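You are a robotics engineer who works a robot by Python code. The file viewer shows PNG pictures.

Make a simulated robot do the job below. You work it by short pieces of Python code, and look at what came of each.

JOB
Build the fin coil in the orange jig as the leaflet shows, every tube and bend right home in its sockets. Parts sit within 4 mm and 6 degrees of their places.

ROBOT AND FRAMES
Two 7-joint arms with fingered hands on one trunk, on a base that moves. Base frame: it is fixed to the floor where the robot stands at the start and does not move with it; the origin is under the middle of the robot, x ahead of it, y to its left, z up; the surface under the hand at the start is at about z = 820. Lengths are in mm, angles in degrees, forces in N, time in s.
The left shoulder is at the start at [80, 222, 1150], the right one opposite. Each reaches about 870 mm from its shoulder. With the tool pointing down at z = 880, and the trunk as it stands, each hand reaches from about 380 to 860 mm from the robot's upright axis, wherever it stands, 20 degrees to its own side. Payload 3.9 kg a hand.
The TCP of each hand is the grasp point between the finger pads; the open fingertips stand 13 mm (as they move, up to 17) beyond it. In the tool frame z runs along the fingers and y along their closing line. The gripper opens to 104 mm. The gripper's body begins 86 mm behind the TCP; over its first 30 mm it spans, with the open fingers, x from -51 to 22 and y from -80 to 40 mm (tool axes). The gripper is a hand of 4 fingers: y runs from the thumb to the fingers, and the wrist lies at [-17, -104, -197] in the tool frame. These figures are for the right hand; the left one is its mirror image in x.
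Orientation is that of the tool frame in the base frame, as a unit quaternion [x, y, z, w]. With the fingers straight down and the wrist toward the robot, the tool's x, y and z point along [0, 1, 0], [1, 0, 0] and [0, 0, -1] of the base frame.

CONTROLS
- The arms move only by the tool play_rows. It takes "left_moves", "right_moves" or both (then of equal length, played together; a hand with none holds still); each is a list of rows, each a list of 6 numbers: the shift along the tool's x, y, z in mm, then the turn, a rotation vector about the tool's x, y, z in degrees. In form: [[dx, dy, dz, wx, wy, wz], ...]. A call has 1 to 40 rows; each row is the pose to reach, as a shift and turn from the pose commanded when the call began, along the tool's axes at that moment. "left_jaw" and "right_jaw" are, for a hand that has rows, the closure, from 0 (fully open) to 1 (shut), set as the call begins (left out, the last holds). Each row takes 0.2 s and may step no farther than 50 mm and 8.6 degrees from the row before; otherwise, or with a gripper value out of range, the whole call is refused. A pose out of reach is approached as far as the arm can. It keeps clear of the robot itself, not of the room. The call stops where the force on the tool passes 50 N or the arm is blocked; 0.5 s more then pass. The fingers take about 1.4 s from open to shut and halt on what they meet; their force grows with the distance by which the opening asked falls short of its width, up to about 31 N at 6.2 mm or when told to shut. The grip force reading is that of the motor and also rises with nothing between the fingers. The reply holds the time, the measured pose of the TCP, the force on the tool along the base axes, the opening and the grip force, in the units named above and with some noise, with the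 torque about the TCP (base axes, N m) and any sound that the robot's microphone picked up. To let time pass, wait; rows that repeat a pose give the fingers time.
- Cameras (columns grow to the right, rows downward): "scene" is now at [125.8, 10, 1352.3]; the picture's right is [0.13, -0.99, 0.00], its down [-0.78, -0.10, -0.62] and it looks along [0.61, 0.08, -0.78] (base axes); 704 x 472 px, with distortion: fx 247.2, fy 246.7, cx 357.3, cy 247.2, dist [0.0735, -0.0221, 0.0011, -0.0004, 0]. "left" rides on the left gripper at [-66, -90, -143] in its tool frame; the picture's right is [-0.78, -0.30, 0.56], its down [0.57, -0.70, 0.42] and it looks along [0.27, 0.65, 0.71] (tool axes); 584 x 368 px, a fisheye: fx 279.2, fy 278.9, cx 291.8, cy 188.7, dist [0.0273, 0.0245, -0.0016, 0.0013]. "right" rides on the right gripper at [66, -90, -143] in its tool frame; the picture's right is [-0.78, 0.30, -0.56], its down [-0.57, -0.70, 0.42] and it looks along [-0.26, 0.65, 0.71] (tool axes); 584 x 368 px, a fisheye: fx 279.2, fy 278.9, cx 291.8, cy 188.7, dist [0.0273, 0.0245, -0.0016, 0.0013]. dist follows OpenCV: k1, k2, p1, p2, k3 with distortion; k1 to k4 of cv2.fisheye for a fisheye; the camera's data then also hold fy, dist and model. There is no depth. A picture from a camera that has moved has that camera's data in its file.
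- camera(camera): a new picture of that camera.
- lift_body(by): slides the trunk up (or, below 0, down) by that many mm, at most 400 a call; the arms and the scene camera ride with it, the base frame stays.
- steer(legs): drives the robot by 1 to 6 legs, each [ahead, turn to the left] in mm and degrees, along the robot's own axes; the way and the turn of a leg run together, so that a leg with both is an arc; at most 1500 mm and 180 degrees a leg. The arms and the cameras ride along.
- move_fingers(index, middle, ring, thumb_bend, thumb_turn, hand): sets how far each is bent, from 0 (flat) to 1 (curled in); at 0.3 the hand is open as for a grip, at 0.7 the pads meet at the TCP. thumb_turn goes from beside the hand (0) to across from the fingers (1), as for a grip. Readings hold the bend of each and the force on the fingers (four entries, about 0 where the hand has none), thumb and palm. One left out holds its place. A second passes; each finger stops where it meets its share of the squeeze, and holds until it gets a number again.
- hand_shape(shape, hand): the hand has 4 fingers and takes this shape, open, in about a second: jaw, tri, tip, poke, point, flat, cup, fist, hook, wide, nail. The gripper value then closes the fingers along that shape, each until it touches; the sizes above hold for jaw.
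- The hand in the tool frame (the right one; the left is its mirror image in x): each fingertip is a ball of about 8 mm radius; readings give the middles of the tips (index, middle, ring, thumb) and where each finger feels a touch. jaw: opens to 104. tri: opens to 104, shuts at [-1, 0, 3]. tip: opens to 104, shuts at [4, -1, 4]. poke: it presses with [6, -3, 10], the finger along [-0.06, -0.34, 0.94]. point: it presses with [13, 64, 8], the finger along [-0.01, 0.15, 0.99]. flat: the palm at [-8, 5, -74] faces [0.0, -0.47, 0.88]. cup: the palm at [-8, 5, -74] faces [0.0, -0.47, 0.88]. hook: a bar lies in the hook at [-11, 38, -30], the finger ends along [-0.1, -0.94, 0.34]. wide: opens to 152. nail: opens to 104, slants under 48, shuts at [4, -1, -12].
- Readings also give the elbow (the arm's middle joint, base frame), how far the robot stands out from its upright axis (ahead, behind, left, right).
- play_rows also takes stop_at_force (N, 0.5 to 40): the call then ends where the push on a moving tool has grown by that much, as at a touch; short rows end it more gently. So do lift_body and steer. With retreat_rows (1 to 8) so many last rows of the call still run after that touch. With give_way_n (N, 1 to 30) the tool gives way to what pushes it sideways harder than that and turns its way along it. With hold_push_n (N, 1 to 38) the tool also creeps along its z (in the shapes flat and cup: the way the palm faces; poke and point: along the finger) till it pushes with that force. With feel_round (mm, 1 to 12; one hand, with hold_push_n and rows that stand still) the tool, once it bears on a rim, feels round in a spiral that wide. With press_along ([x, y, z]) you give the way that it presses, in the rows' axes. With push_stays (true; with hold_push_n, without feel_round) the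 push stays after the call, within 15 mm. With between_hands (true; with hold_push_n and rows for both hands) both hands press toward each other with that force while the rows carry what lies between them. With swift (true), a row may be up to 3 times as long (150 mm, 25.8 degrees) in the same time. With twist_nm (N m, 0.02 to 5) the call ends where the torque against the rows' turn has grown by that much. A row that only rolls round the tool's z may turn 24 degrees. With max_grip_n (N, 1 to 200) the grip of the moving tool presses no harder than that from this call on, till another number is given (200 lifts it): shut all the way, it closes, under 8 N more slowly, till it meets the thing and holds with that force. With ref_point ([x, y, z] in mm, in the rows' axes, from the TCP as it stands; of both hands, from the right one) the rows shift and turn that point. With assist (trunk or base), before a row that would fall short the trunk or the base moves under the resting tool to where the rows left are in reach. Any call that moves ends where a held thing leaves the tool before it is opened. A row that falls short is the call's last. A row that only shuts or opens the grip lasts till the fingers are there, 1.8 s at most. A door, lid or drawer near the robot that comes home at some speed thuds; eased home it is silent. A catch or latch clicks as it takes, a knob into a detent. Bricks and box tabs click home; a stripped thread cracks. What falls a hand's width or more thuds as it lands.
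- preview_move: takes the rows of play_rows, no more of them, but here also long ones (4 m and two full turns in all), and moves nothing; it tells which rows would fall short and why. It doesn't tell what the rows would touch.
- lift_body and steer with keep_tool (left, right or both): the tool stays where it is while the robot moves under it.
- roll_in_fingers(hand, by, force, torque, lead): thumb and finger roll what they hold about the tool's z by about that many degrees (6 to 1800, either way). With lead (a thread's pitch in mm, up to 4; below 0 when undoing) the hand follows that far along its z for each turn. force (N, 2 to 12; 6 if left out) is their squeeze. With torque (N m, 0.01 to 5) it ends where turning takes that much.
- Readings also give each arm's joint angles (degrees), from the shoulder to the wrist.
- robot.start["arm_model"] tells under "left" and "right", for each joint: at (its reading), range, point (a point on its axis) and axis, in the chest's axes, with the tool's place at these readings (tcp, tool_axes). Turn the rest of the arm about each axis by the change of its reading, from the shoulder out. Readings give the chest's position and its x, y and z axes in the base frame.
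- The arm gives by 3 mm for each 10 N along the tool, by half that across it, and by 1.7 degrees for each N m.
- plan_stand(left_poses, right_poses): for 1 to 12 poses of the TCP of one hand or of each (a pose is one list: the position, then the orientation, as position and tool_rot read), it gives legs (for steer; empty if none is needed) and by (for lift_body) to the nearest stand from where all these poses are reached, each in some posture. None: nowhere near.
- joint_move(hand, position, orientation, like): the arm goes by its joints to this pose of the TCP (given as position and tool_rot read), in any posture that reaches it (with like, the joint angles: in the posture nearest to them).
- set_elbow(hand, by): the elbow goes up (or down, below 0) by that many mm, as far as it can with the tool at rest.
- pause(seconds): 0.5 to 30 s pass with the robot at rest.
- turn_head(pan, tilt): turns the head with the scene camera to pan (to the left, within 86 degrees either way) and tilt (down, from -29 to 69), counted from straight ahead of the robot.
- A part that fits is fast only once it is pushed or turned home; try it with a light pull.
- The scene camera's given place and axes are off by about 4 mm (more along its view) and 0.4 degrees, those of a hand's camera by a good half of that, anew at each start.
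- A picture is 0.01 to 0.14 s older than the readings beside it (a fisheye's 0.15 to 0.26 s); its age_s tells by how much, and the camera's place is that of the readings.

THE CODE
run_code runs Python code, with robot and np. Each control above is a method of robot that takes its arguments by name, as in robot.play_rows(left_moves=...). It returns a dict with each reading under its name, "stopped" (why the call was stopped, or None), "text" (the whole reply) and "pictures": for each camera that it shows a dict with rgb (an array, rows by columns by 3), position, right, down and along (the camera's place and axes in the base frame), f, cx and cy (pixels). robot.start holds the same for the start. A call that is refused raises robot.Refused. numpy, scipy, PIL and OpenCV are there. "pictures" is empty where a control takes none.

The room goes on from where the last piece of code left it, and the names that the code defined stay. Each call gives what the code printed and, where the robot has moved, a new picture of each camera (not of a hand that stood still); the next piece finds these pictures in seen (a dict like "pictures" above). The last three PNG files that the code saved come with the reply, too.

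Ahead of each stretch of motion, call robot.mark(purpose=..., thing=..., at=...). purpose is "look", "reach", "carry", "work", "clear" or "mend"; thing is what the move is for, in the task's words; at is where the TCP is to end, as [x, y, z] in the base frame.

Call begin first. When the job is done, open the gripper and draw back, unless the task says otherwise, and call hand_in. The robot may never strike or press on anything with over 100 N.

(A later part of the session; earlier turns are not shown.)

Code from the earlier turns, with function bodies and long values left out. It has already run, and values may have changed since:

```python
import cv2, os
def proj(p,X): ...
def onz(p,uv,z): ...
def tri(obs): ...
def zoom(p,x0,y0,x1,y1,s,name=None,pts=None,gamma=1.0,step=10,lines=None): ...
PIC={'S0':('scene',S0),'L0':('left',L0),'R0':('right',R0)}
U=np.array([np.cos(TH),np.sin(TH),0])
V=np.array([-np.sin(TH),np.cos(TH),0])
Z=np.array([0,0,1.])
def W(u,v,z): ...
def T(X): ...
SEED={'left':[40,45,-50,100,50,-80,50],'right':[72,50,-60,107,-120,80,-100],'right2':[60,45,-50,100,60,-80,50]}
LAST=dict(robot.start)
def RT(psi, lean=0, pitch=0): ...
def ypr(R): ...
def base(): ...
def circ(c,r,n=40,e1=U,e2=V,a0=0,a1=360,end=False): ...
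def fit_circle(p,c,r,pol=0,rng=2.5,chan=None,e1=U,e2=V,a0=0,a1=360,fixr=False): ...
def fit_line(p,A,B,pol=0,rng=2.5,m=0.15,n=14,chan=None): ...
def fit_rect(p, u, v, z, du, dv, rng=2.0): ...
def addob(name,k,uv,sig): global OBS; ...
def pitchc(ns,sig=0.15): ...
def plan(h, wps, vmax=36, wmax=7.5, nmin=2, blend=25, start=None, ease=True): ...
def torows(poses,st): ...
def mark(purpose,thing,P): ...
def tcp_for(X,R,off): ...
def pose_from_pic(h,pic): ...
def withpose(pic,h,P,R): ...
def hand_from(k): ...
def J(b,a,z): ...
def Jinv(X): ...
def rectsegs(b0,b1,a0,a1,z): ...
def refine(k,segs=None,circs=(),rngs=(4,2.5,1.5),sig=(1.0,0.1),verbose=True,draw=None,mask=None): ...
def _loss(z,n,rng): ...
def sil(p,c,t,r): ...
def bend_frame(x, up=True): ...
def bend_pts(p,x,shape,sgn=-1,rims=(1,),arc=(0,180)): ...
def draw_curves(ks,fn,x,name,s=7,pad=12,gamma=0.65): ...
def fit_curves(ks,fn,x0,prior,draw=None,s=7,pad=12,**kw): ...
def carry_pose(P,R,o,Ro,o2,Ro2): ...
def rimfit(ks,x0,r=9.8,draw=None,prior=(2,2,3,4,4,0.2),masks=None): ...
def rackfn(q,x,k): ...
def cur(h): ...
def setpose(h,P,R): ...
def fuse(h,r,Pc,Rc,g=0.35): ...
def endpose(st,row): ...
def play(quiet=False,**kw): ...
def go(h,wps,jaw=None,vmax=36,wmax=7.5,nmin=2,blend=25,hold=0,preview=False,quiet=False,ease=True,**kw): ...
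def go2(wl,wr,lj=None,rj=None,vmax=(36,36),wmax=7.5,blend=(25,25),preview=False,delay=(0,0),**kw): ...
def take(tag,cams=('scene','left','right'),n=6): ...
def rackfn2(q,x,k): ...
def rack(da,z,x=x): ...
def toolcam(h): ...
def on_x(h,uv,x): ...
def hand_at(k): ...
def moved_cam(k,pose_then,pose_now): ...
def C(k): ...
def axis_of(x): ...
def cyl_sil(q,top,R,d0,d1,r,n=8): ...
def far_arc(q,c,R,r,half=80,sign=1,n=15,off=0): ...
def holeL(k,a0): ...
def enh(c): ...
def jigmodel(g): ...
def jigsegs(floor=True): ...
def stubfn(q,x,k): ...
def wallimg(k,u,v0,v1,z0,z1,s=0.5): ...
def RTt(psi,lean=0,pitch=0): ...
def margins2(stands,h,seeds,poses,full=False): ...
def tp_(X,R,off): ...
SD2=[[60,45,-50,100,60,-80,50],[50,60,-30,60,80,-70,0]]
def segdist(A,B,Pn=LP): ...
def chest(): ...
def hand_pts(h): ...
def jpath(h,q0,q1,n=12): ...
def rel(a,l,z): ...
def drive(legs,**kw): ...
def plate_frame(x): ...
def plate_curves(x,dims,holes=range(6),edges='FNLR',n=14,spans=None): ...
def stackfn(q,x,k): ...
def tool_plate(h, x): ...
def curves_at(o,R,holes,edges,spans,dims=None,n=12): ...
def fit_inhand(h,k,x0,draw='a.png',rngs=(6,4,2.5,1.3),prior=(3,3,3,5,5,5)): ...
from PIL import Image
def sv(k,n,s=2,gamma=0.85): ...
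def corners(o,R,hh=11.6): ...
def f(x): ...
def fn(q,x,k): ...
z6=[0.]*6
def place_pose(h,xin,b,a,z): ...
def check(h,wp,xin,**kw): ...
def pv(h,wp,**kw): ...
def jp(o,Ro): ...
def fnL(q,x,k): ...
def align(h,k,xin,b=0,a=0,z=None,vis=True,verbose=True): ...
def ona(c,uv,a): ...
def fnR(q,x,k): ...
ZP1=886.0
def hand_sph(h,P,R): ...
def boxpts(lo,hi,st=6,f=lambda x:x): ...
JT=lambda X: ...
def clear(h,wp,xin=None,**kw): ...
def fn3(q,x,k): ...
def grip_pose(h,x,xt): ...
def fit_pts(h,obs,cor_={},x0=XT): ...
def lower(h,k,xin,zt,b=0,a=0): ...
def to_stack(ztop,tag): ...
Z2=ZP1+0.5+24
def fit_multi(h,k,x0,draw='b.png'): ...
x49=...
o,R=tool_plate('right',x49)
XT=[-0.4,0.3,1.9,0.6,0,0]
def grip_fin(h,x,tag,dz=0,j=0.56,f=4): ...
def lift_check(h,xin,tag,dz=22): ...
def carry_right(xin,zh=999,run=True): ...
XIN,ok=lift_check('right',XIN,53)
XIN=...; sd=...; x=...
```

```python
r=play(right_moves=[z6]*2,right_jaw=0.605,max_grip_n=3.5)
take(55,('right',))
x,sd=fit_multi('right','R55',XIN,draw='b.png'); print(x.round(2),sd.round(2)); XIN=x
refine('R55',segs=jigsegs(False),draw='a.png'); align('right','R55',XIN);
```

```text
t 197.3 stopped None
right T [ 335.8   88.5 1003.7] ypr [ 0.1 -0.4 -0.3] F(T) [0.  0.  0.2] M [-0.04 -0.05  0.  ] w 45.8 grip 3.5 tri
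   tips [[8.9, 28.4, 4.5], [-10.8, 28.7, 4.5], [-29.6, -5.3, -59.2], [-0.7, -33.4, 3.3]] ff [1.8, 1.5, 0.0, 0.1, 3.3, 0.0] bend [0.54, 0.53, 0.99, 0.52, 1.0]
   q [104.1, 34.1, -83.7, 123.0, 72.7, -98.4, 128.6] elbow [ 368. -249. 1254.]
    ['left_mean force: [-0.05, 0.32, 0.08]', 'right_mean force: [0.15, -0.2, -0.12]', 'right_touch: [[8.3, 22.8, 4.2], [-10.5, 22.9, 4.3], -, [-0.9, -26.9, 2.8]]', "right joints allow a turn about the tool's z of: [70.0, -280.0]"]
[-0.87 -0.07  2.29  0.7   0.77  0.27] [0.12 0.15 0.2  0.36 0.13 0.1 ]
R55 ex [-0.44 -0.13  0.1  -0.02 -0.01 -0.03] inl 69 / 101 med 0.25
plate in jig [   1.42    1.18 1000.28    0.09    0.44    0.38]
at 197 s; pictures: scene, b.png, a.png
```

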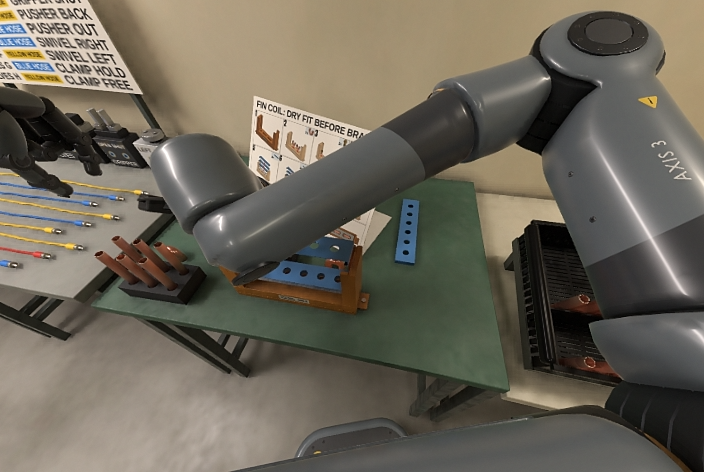

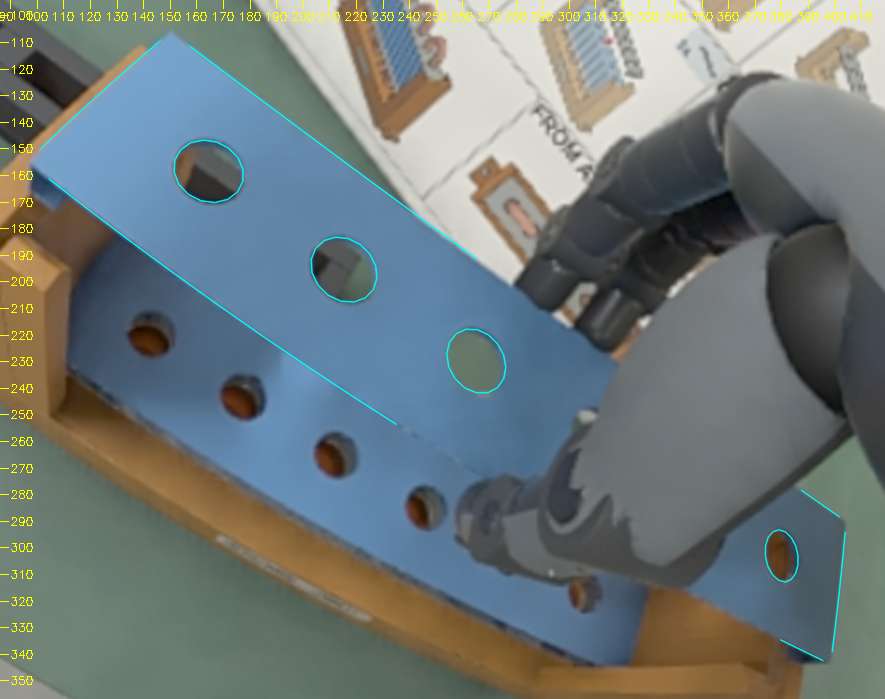

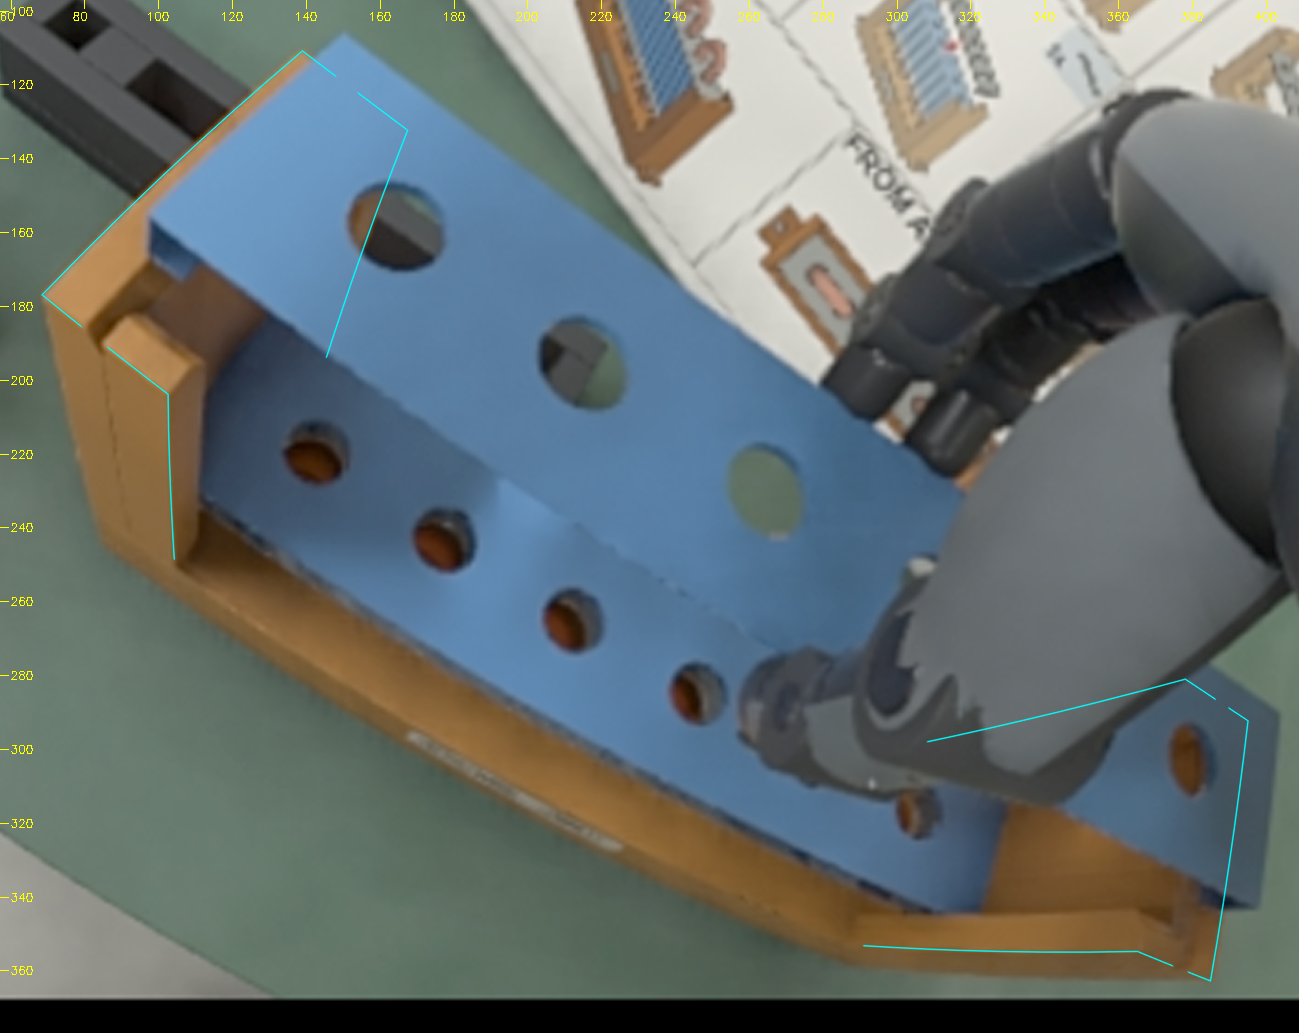

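```python
def lower(h,k,xin,zt,b=0,a=0):
    P1,R1=align(h,k,xin,b,a,993)
    zs=[994,988,981,973,963]; zs=[z for z in zs if z>zt+8]; z=zs[-1]
    while z-zt>19: z-=12; zs.append(z)
    zs+= [zt+(z-zt)*0.4,zt+0.4] if z-zt>8 else [zt+2,zt+0.4]
    poses=[(P1+(z_-993)*Z,R1) for z_ in zs]; rows=torows(poses,cur(h))
    return play(**{h+'_moves':rows})
r=lower('right','R55',XIN,Z2,0,-0.1)
take(56,('right',))
x,sd=fit_multi('right','R56',XIN,draw='b.png'); print(x.round(2),sd.round(2)); XIN=x
refine('R56',segs=jigsegs(False)); align('right','R56',XIN);
```

```text
plate in jig [   1.42    1.18 1000.28    0.09    0.44    0.38]
t 199.9 stopped stopped in row 10 (right hand): the held thing left the tool; the commanded pose is now the measured one
right T [333.5  86.8 916.1] ypr [-0.5 -0.8 -0.4] F(T) [ 0.5  0.4 -0.5] M [0.03 0.01 0.  ] w 40.7 grip 0.0 tri
   tips [[8.9, 28.4, 4.5], [-10.9, 28.3, 4.5], [-29.7, -6.7, -53.7], [0.3, -28.8, 2.7]] ff [0.1, 0.0, 0.0, 0.1, 0.5, 0.0] bend [0.54, 0.54, 0.95, 0.55, 1.0]
   q [98.3, 29.0, -93.5, 121.7, 62.9, -94.5, 134.5] elbow [ 373. -231. 1212.]
    ['right_touch: [-, -, -, [0.2, -24.8, -8.6]]', "right joints allow a turn about the tool's z of: [50.0, -90.0]", 'stopped in row 10 (right hand): the held thing left the tool; the commanded pose is now the measured one']
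[-2.11 -7.13  1.21  4.19 -1.48 -2.74] [0.39 0.33 0.57 0.89 0.34 0.26]
R56 ex [-0.43 -0.19 -0.09  0.05 -0.01  0.02] inl 84 / 101 med 0.1
plate in jig [ -8.01  -1.17 914.75   2.42   3.86  -2.22]
at 200 s; pictures: scene, right, b.png
```

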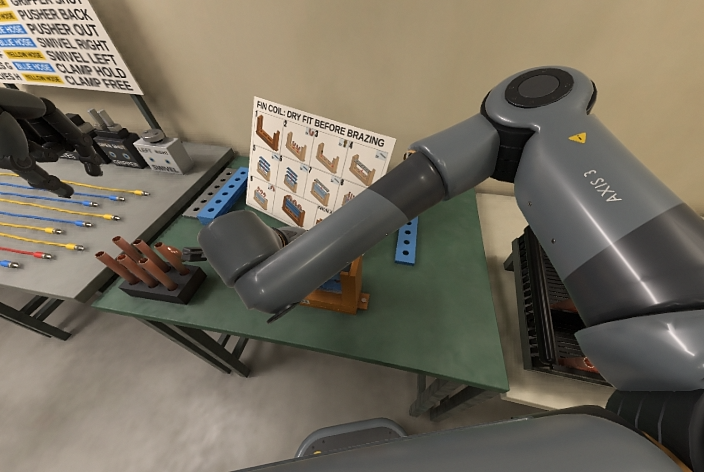

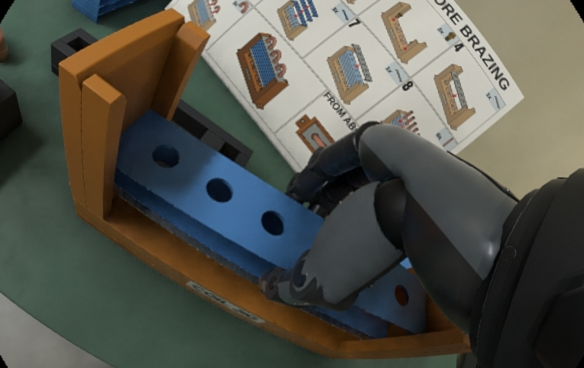

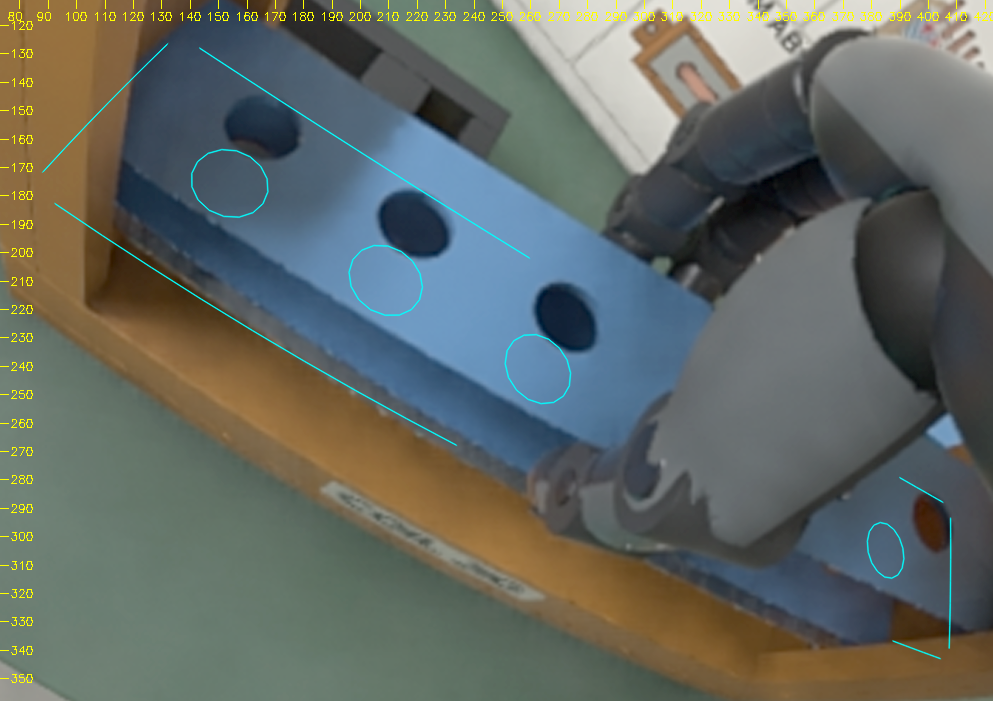

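```python
mark('clear','blue fin',J(0,0,960))
r=play(quiet=True,right_moves=[z6]*2,right_jaw=0.40)
take(57,('right',))
x,sd=fit_multi('right','R57',[-1,0,5.5,0.5,0.7,0],draw='b.png'); print(x.round(2),sd.round(2))
refine('R57',segs=jigsegs(False)); align('right','R57',x); print([l for l in r['text'].split('\n') if 'sound' in l or 'hear' in l])
```

```text
[-0.11  0.34  5.27  0.67  0.77 -0.07] [0.15 0.2  0.3  0.49 0.17 0.13]
R57 ex [-0.26 -0.06 -0.35  0.03 -0.02  0.02] inl 85 / 101 med 0.12
plate in jig [ -0.43   0.53 911.01  -0.15   0.29  -0.04]
[]
at 201 s; pictures: scene, right, b.png
```

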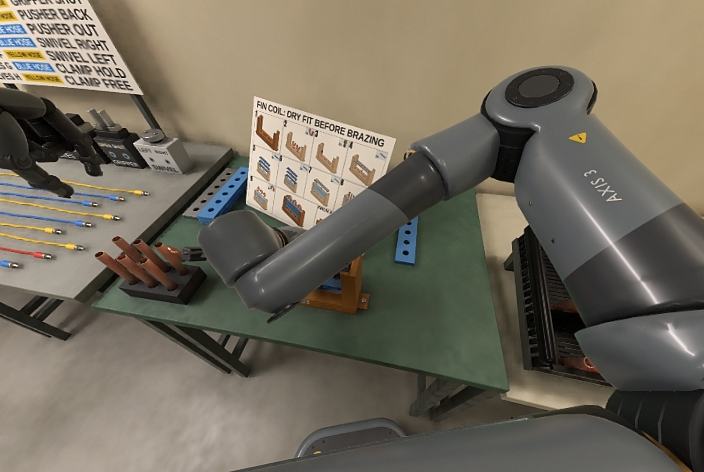

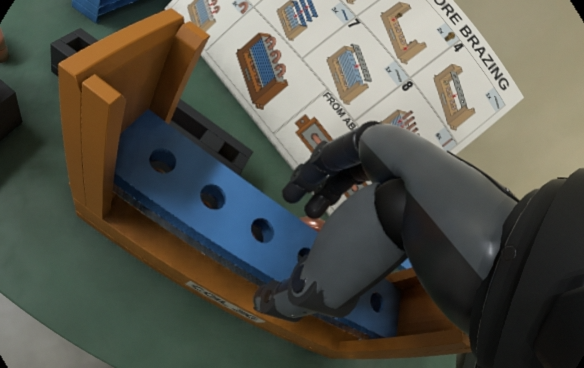

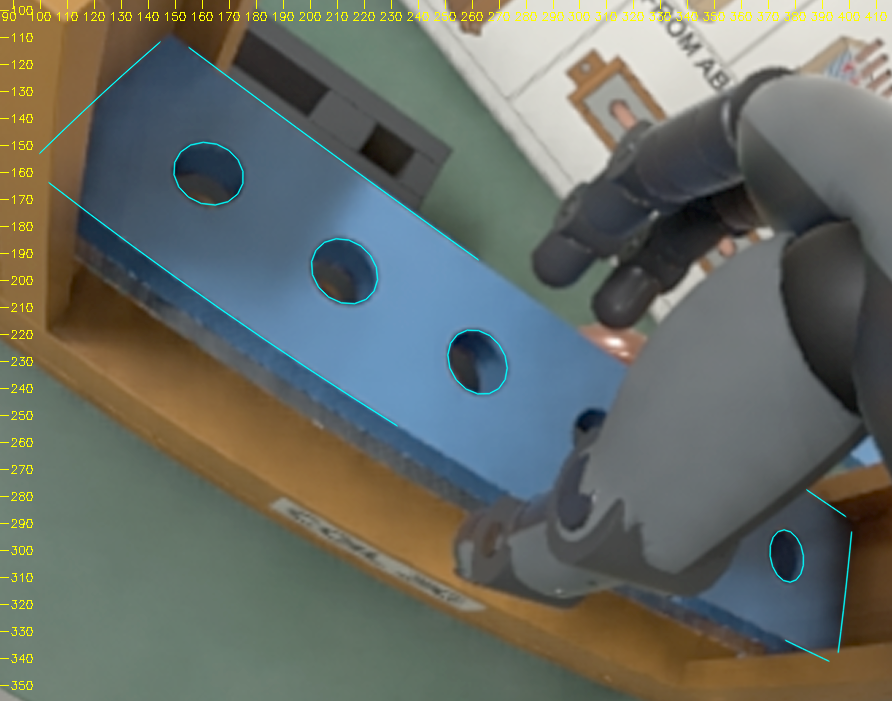

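```python
XT=[-0.6,0.2,2.7,0.8,0,0]
x=to_stack(832,58)
print(x)
if x is not None and abs(x[2]-19.5)<2.5 and abs(x[1])<5:
    P,R=cur('right'); ot,Rt=tool_plate('right',x); dz=np.clip(832-T(P+R@ot)[2],-1.5,1.5)*0.6; print('dz',dz)
    XIN,ok=grip_fin('right',x,59,dz,j=0.585,f=4); print(ok)
```

```text
16 every row is in reach {'leaf': (29, 'row', 8, 'part', 2), 'post': (17, 'row', 4, 'part', 7), 'tubes': (198, 'row', 0, 'part', 14)}
None
[ 0.16 -1.4  21.73  0.8  -0.08  0.24] [0.14 0.15 0.24 0.41 0.15 0.09]
top at [ 583.84 -150.64  829.92] TCP [ 584.   -149.5   851.66]
[ 0.16 -1.4  21.73  0.8  -0.08  0.24]
dz 0.8999999999999999
t 206.9 stopped None
right T [ 582.9 -153.1  835. ] ypr [89.4  0.  -1. ] F(T) [-0.1 -0.   0.9] M [-0.    0.01 -0.01] w 46.6 grip 3.9 tri
   tips [[10.5, 31.3, 4.1], [-11.0, 30.0, 3.9], [-30.4, -6.3, -60.2], [-0.9, -32.6, 3.4]] ff [1.8, 2.0, 0.0, 0.0, 3.8, 0.0] bend [0.52, 0.52, 0.99, 0.52, 1.0]
   q [71.5, 70.8, -83.7, 90.8, 124.9, -43.8, -54.0] elbow [ 344. -460. 1166.]
    ['left_mean force: [-0.14, 0.05, 0.02]', 'right_mean force: [-0.14, -0.19, 0.14]', 'right_touch: [[9.6, 24.7, 4.8], [-12.1, 24.8, 3.9], -, [0.0, -25.0, 3.3]]', "right joints allow a turn about the tool's z of: [20.0, -140.0]"]
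[-0.63  1.76  2.55  1.6   0.02  0.28] [0.15 0.14 0.2  0.33 0.14 0.1 ]
True
at 207 s; pictures: scene, right, b.png, c.png
```

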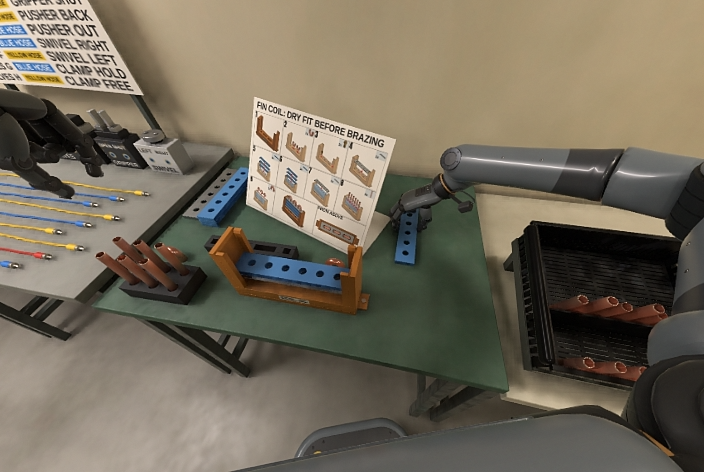

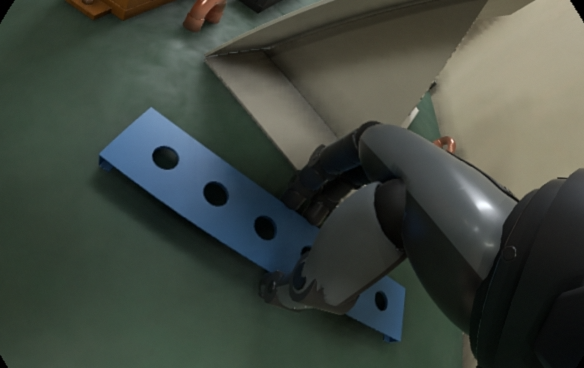

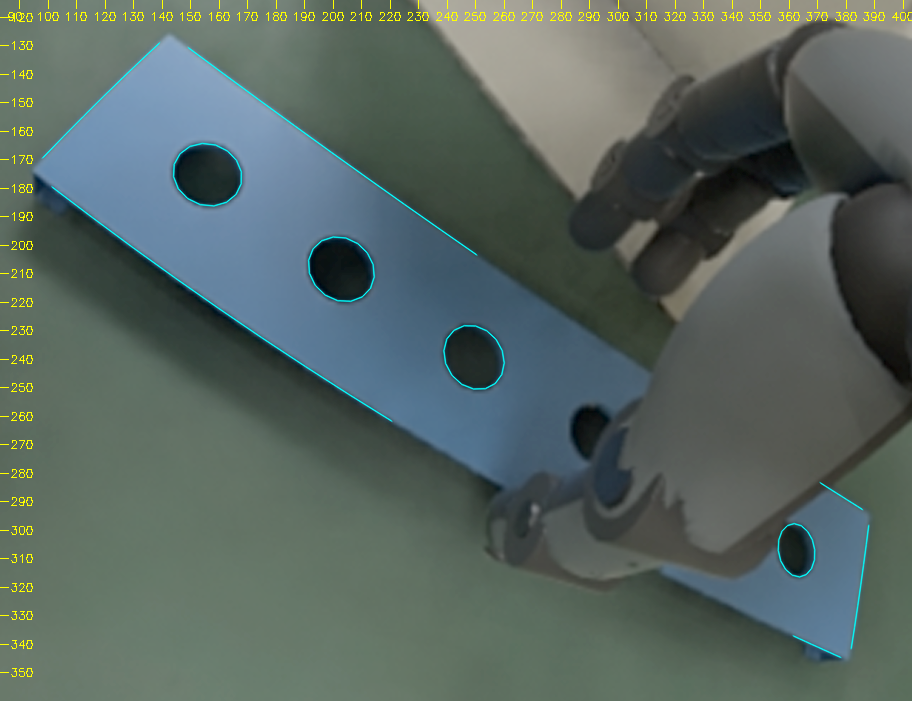

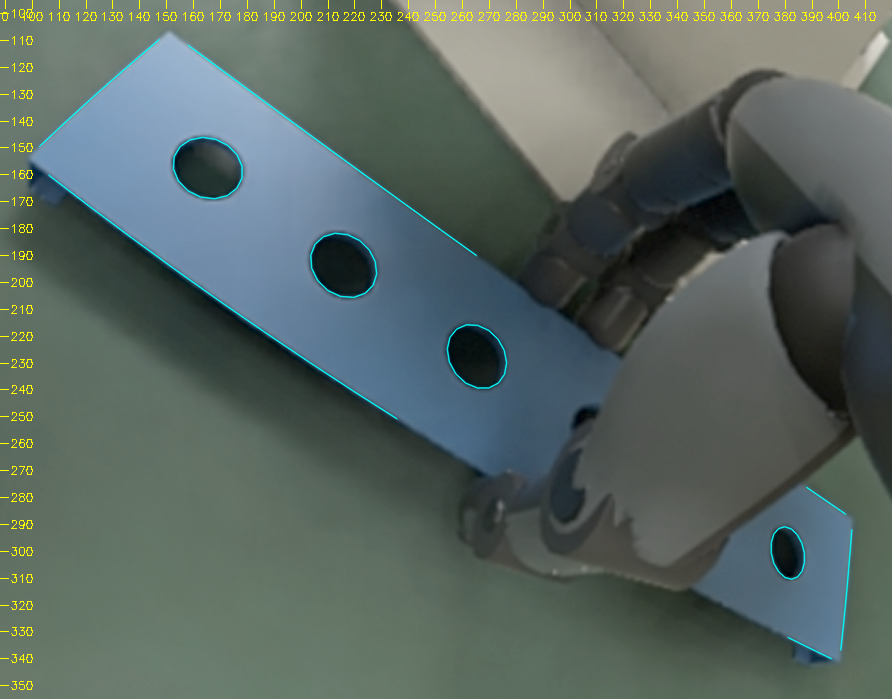

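```python
def carry_right(xin,zh=996):
    P0,R0=cur('right'); PJ,RJh=place_pose('right',xin,-0.3,-0.6,zh)
    wp=[(P0+36*Z,R0),(W(558,-178,940),RT(80,0,-1)),(W(500,-172,1004),RT(53,0,-1)),(W(428,-55,1016),RT(20,0,-1)),(PJ+19*Z+5*U-7*V,RJh)]
    ok=clear('right',wp,xin,vmax=34,blend=20)
    if ok:
        poses,st=plan('right',wp,34,7.5,blend=20); poses=[(P0+6*Z,R0)]+poses[:-1]+[(PJ+14*Z+U-V,RJh),(PJ+5*Z,RJh),(PJ,RJh),(PJ,RJh)]
        return play(right_moves=torows(poses,st))
Z3=ZP1+0.8+36
mark('carry','blue fin',J(0,0,Z3+2))
r=carry_right(XIN)
take(60,('right',))
x,sd=fit_multi('right','R60',XIN,draw='b.png'); print(x.round(2),sd.round(2)); XIN=x
refine('R60',segs=jigsegs(False)); align('right','R60',XIN);
```

```text
18 every row is in reach {'leaf': (34, 'row', 4, 'part', 4), 'post': (20, 'row', 9, 'part', 54), 'tubes': (147, 'row', 17, 'part', 54)}
t 212.0 stopped None
right T [331.5  86.2 998.3] ypr [-0.1 -0.3 -1.5] F(T) [ 1.2 -0.8 -0.7] M [ 0.01 -0.01  0.01] w 46.6 grip 3.9 tri
   tips [[10.5, 31.3, 4.1], [-11.0, 30.0, 3.9], [-30.7, -5.6, -60.7], [-0.9, -32.6, 3.4]] ff [1.7, 2.0, 0.0, 0.1, 3.8, 0.1] bend [0.52, 0.52, 1.0, 0.52, 1.0]
   q [105.8, 33.5, -86.0, 123.8, 72.3, -97.4, 130.8] elbow [ 365. -244. 1260.]
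    ['right_touch: [[9.5, 26.0, 4.5], [-10.6, 24.8, 4.0], -, [-0.1, -25.3, 3.4]]', "right joints allow a turn about the tool's z of: [60.0, -280.0]"]
[-0.37  1.65  2.78  1.53 -1.6   0.43] [0.14 0.16 0.21 0.35 0.14 0.1 ]
R60 ex [-1.7  -0.49  0.24  0.15 -0.12 -0.21] inl 72 / 99 med 0.25
plate in jig [ -0.18   1.57 994.42   0.01   0.02  -1.89]
at 212 s; pictures: scene, right, b.png
```

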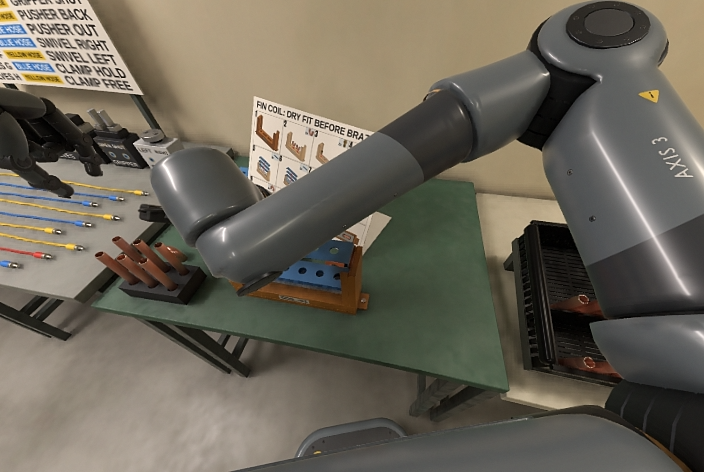

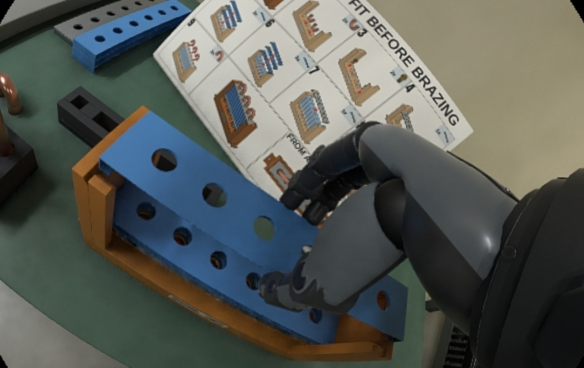

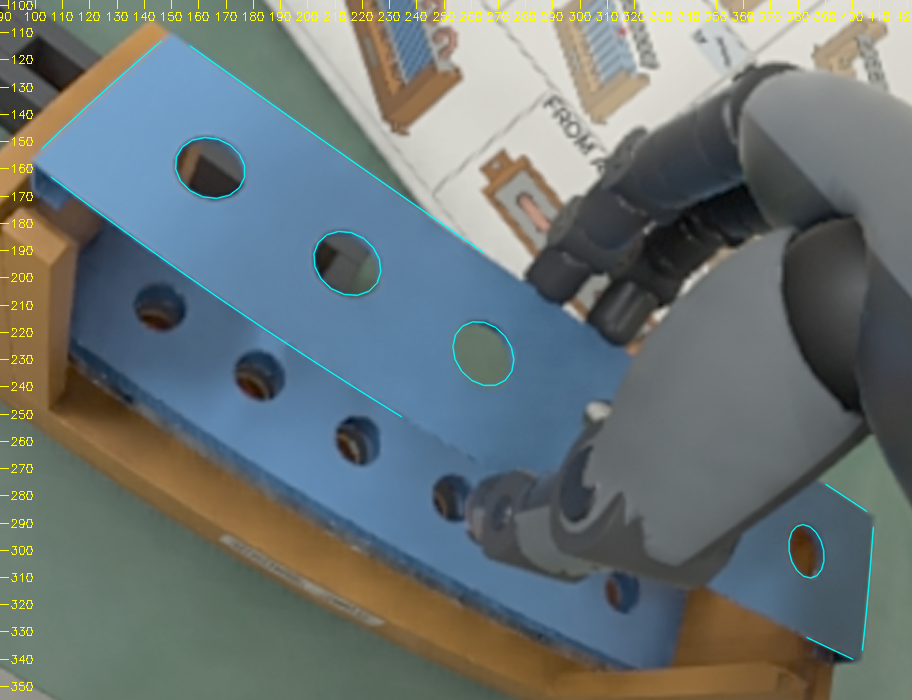

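```python
r=lower('right','R60',XIN,Z3,0.3,0.1)
P,R=cur('right')
if P[2]<Z3+14:
    mark('clear','blue fin',J(0,0,1005))
    r=play(quiet=True,right_moves=[z6]*2,right_jaw=0.40)
take(61,('right',))
x,sd=fit_multi('right','R61',XIN,draw='b.png'); print(x.round(2),sd.round(2))
refine('R61',segs=jigsegs(False)); align('right','R61',x);
```

```text
plate in jig [ -0.18   1.57 994.42   0.01   0.02  -1.89]
t 214.1 stopped None
right T [332.5  85.7 927.3] ypr [-0.3  1.8 -1.6] F(T) [-1.8 -0.7  0.7] M [-0.01 -0.01 -0.02] w 46.6 grip 3.3 tri
   tips [[10.5, 31.3, 4.1], [-11.0, 30.0, 3.9], [-30.7, -5.6, -60.7], [-0.9, -32.6, 3.4]] ff [1.7, 2.0, 0.0, 0.0, 3.8, 0.0] bend [0.52, 0.52, 1.0, 0.52, 1.0]
   q [100.8, 31.0, -94.4, 124.4, 62.1, -92.7, 137.0] elbow [ 371. -237. 1228.]
    ['right_touch: [[9.3, 25.1, 3.8], [-10.8, 25.0, 4.1], -, [0.2, -24.7, 2.5]]', "right joints allow a turn about the tool's z of: [40.0, -90.0]"]
[-0.61  1.44  2.82  1.74 -1.86 -0.01] [0.17 0.2  0.29 0.49 0.2  0.13]
R61 ex [-1.2   0.4   0.99 -0.02 -0.06  0.04] inl 81 / 95 med 0.11
plate in jig [  0.18  -0.31 922.76   0.09   0.08   0.07]
at 216 s; pictures: scene, right, b.png
```

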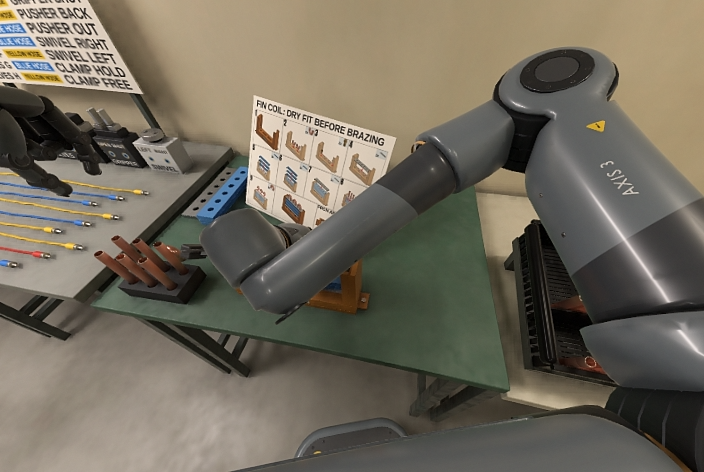

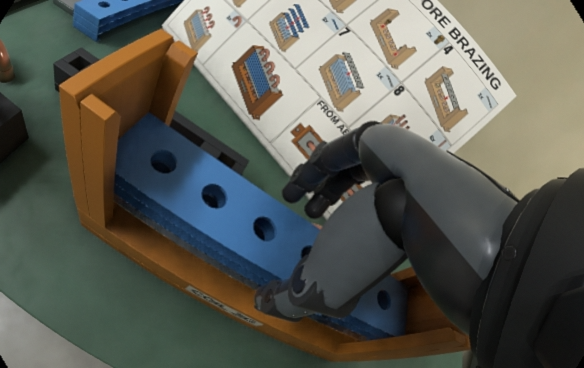

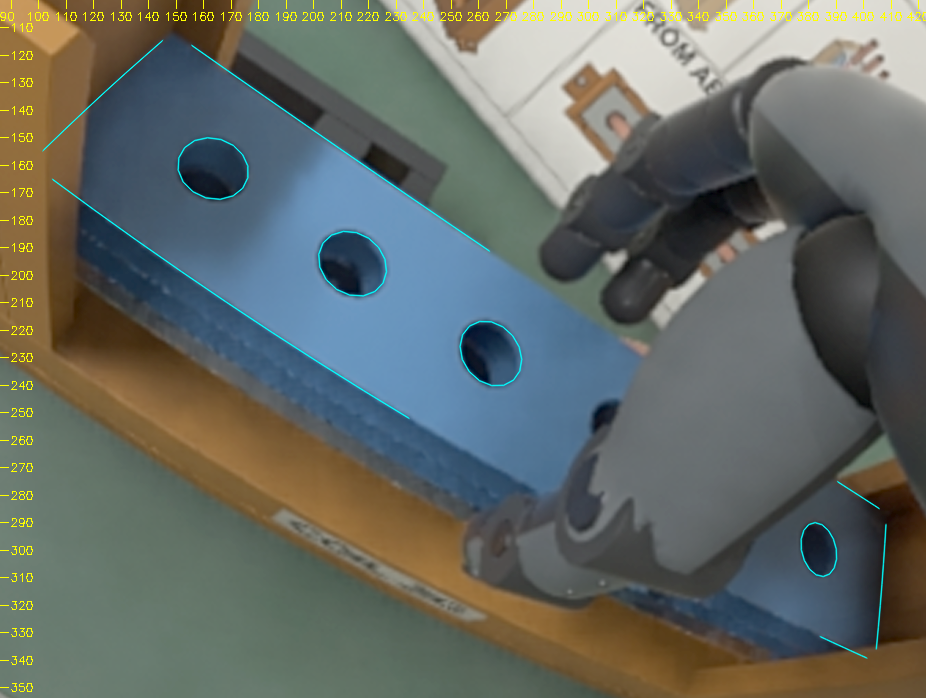

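```python
ims=[]
for k,(x,y) in (('R32',(560,57)),('R33',(470,108)),('R34',(441,120)),('R52',(434,137))):
    ims.append(zoom(C(k),x-24,y-24,x+24,y+24,10,None,gamma=0.75))
Image.fromarray(np.concatenate([np.concatenate(ims[:2],1),np.concatenate(ims[2:],1)],0)).save('a.png')
zoom(C('R33'),250,0,500,150,5.5,'b.png',gamma=0.75,step=20)
zoom(C('R32'),350,0,584,130,5.5,'c.png',gamma=0.75,step=20)
print(SEED,SD2)
for j in robot.start['arm_model']['left']['joints'] if 'joints' in robot.start['arm_model']['left'] else robot.start['arm_model']['left'].items(): print(j)
```

```text
{'left': [40, 45, -50, 100, 50, -80, 50], 'right': [72, 50, -60, 107, -120, 80, -100], 'right2': [60, 45, -50, 100, 60, -80, 50]} [[60, 45, -50, 100, 60, -80, 50], [50, 60, -30, 60, 80, -70, 0]]
('at', [28.5, 74.45, 11.57, 119.98, 74.43, -100.49, 33.31])
('range', [[-66.0, 170.0], [-23.0, 147.0], [-147.0, 147.0], [2.0, 144.0], [-164.0, 164.0], [-115.0, 115.0], [-172.0, 172.0]])
('point', [[69.8, 153.5, 0.1], [79.6, 222.2, 2.5], [102.0, 304.1, -15.3], [177.5, 492.9, -38.4], [255.4, 457.2, 35.3], [409.2, 383.6, 204.0], [442.3, 383.6, 160.0]])
('axis', [[0.0001, -0.9553, -0.2956], [0.8788, -0.141, 0.456], [-0.2581, -0.944, 0.2054], [0.5695, -0.3204, -0.757], [-0.547, 0.5397, -0.64], [-0.4382, -0.836, -0.3305], [-0.6018, -0.0002, 0.7986]])
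('slides', [False, False, False, False, False, False, False])
('tcp', [513.6, 366.8, 7.4])
('tool_axes', [[-0.0005, 1.0, -0.0001], [1.0, 0.0005, 0.0], [0.0, -0.0001, -1.0]])
at 216 s; pictures: a.png, b.png, c.png
```

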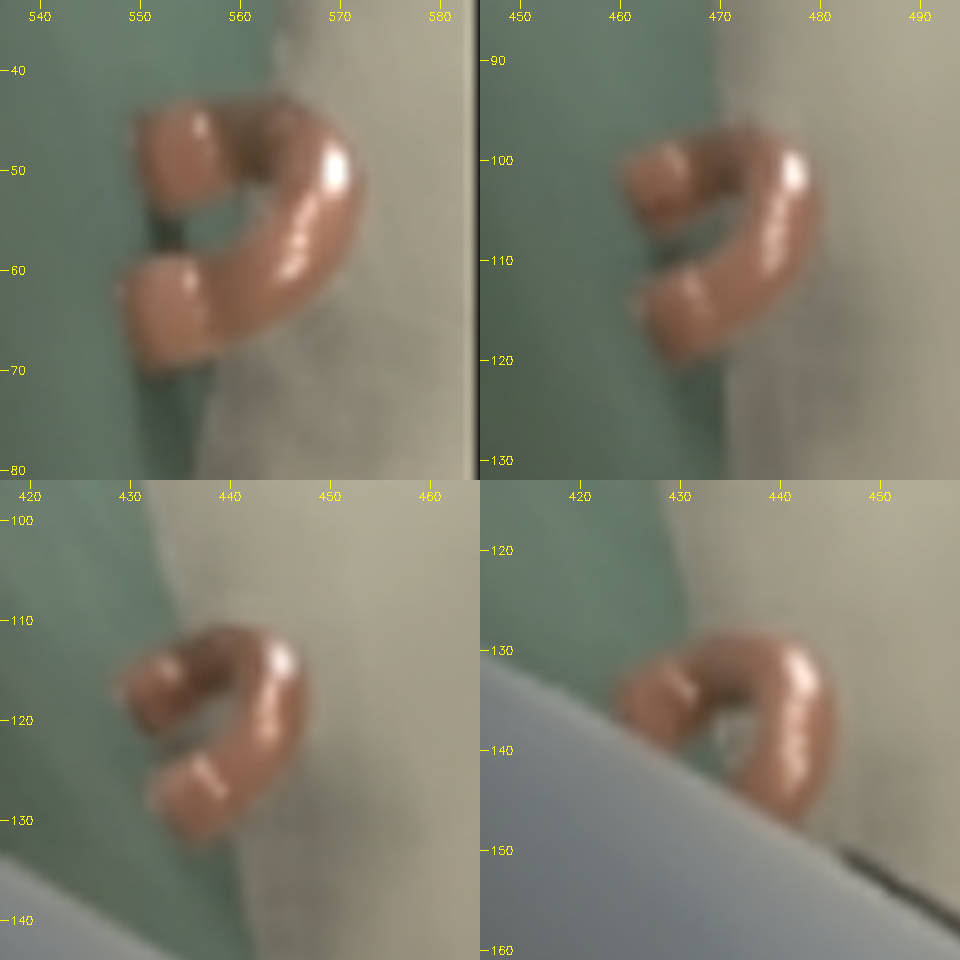

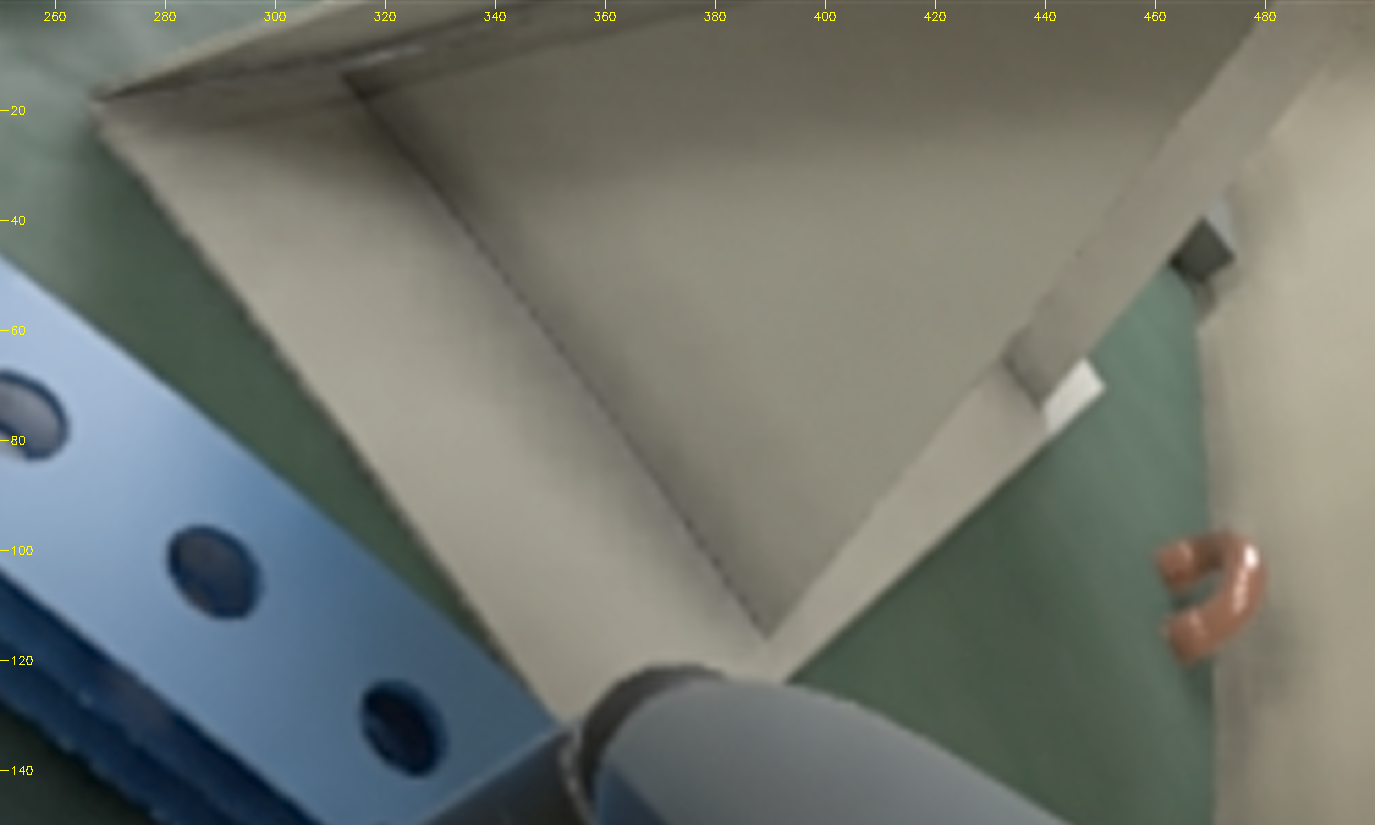

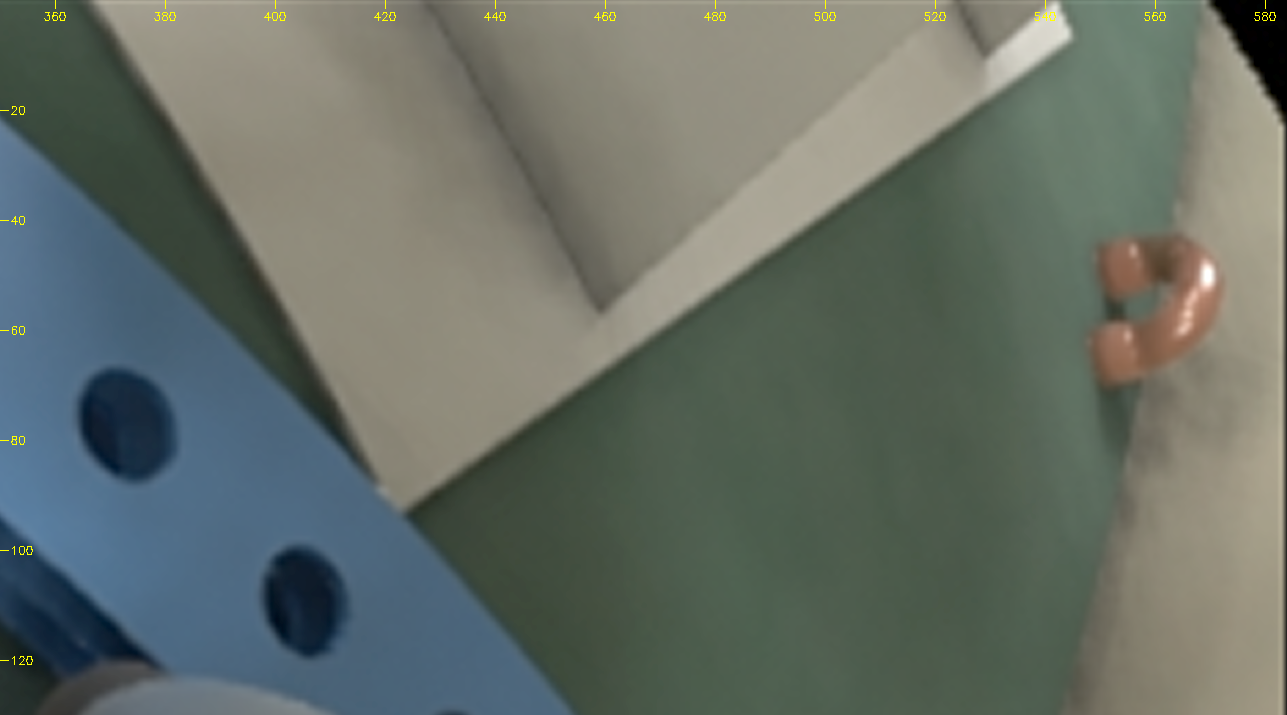

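```python
c2,c3,c4=C('R32'),C('R33'),C('R34')
for n,o in (('s1',[(c2,(554,48.5)),(c3,(464,102.5)),(c4,(432,117.5))]),('s2',[(c2,(553.5,64)),(c3,(466,116)),(c4,(436.5,127.5))]),('top',[(c2,(568,54)),(c3,(476,105.5)),(c4,(444,117))]),('fin1',[(c2,(459.5,57)),(c3,(389.5,116))]),('fin2',[(c2,(529.5,10.5)),(c3,(439.5,74))]),('base',[(c2,(545,7)),(c3,(451,70))])):
    X,e=tri(o); print(n,T(X).round(1),e,[T(np.ravel(onz(c,uv,827 if n[0]=='s' else 823))).round() for c,uv in o] if n!='top' else '')
print(T(np.ravel(onz(c2,(423,93.5),823))),T(np.ravel(onz(c3,(312,13),823))),T(np.ravel(onz(c3,(433,65),823))))
print('table back edge',[T(np.ravel(onz(c2,uv,820))).round() for uv in((566,20),(558,65),(545,120))])
print(LAST['text'])
```

```text
s1 [790.6 169.1 838.9] [array([6.5, 2.4]), array([-5.5,  2.1]), array([-0.4, -2.6])] [array([788., 177., 827.]), array([831., 234., 827.]), array([814., 203., 827.])]
s2 [798.3 137.2 839.3] [array([6.3, 3. ]), array([-5.1,  1.3]), array([-0.7, -2.3])] [array([797., 147., 827.]), array([837., 193., 827.]), array([825., 175., 827.])]
top [799.5 156.5 861.2] [array([6.5, 3.1]), array([-5.3,  1.1]), array([-0.6, -2.2])] 
fin1 [ 599.4 -108.   887.7] [array([4.1, 4.5]), array([-3.9, -3.1])] [array([634., -34., 823.]), array([649., -12., 823.])]
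fin2 [608.2 -63.6 934.4] [array([5.1, 7.2]), array([-4.9, -4.7])] [array([710., 177., 823.]), array([745., 239., 823.])]
base [612.4 -59.4 944.5] [array([5.3, 7.9]), array([-5.1, -5.1])] [array([743., 240., 823.]), array([786., 318., 823.])]
[ 617.05 -109.07  823.  ] [482.35  54.2  823.  ] [722.68 244.92 823.  ]
table back edge [array([816., 309., 820.]), array([821., 176., 820.]), array([827.,  52., 820.])]
t: 215.6
left_position: [353.9, 234.6, 1140.8]
left_tool_rot: [0.718, 0.696, 0.0, 0.0]
left_contact_force: [-0.1, -0.7, 0.9]
left_mean force: [0.01, 0.06, 0.1]
left_ft_torque: [-0.03, 0.0, -0.02]
left_width: 31.4
left_finger_force: 0.0
left_shape: tip
left_bend: [0.59, 0.93, 0.95, 0.57, 1.0]
left_finger forces: [0.0, 0.0, 0.0, 0.0, 0.1, 0.0]
left_fingertips: [[-9.1, 21.4, 3.1], [10.8, -4.3, -46.4], [30.7, -6.5, -53.3], [-0.1, -22.5, 1.8]]
left_joint angles: [20.9, 75.2, 19.1, 131.6, 80.5, -100.1, 37.4]
left_elbow: [30.2, 395.0, 1099.5]
right_position: [343.2, -6.8, 927.6]
right_tool_rot: [0.797, 0.603, 0.022, 0.002]
right_contact_force: [0.5, -0.3, 0.2]
right_mean force: [0.05, 0.02, 0.06]
right_ft_torque: [-0.01, -0.01, 0.0]
right_width: 62.2
right_finger_force: 0.1
right_shape: tri
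right_bend: [0.46, 0.46, 0.95, 0.46, 1.0]
right_finger forces: [0.0, 0.0, 0.0, 0.0, 0.1, 0.1]
right_fingertips: [[9.6, 38.7, 4.5], [-10.7, 38.8, 4.1], [-30.5, -6.2, -54.3], [0.2, -39.7, 3.7]]
right_joint angles: [100.8, 31.0, -94.4, 124.5, 62.1, -92.7, 137.0]
right_elbow: [293.9, -327.8, 1228.3]
right joints allow a turn about the tool's z of: [40.0, -90.0]
trunk travel left (down, up): [-597.0, 343.0]
robot x, y, heading: [-96.8, -112.1, 3.2]
stands out: [518.0, 235.0, 576.0, 313.0]
chest position: [-94.1, -114.4, 1142.4]
chest axes: [[0.9981, 0.0618, -0.0001], [-0.0618, 0.9981, -0.0001], [0.0001, 0.0002, 1.0]]
head pan, tilt: [-8.0, 50.1]
at 216 s; pictures: none, as the robot has not moved
```

```python
Xb=W(826,200,845); ims=[]; ks=[]
for k in PIC:
    if k[0]!='R': continue
    c=C(k); uv=proj(c,Xb)[0]; d=Xb-c['position']
    if 10<uv[0]<574 and 10<uv[1]<358 and d@c['along']>0 and T(c['position'])[0]>400:
        im=zoom(c,int(uv[0])-25,int(uv[1])-25,int(uv[0])+25,int(uv[1])+25,5,None,gamma=0.75,pts=[uv]); cv2.putText(im,k,(150,240),0,0.7,(255,255,255),2); ims.append(im); ks.append(k); print(k,uv.round(),T(c['position']).round())
while len(ims)%6: ims.append(np.zeros_like(ims[0]))
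Image.fromarray(np.concatenate([np.concatenate(ims[i:i+6],1) for i in range(0,len(ims),6)],0)).save('a.png')
```

```text
R0 [224. 131.] [ 435.   62. 1280.]
R18 [176.  53.] [ 425. -258. 1154.]
R20 [176.  53.] [ 425. -259. 1154.]
R21 [176.  53.] [ 425. -258. 1154.]
R24 [208.  51.] [ 403. -249. 1262.]
R33 [470. 107.] [ 508. -312. 1027.]
R34 [442. 117.] [ 514. -363.  975.]
R35 [442. 116.] [ 513. -363.  975.]
R36 [434. 123.] [ 514. -364.  999.]
R41 [429. 157.] [ 515. -243. 1018.]
R42 [438. 152.] [ 515. -241.  994.]
R43 [438. 151.] [ 517. -241.  994.]
R44 [447. 172.] [ 522. -244.  999.]
R48 [435. 154.] [ 517. -241. 1005.]
R49 [442. 148.] [ 515. -239.  986.]
R51 [442. 148.] [ 514. -239.  986.]
R52 [437. 137.] [ 511. -242.  988.]
R53 [428. 143.] [ 511. -243. 1011.]
R58 [441. 150.] [ 516. -240.  995.]
R59 [447. 146.] [ 516. -244.  976.]
at 216 s; pictures: a.png
```

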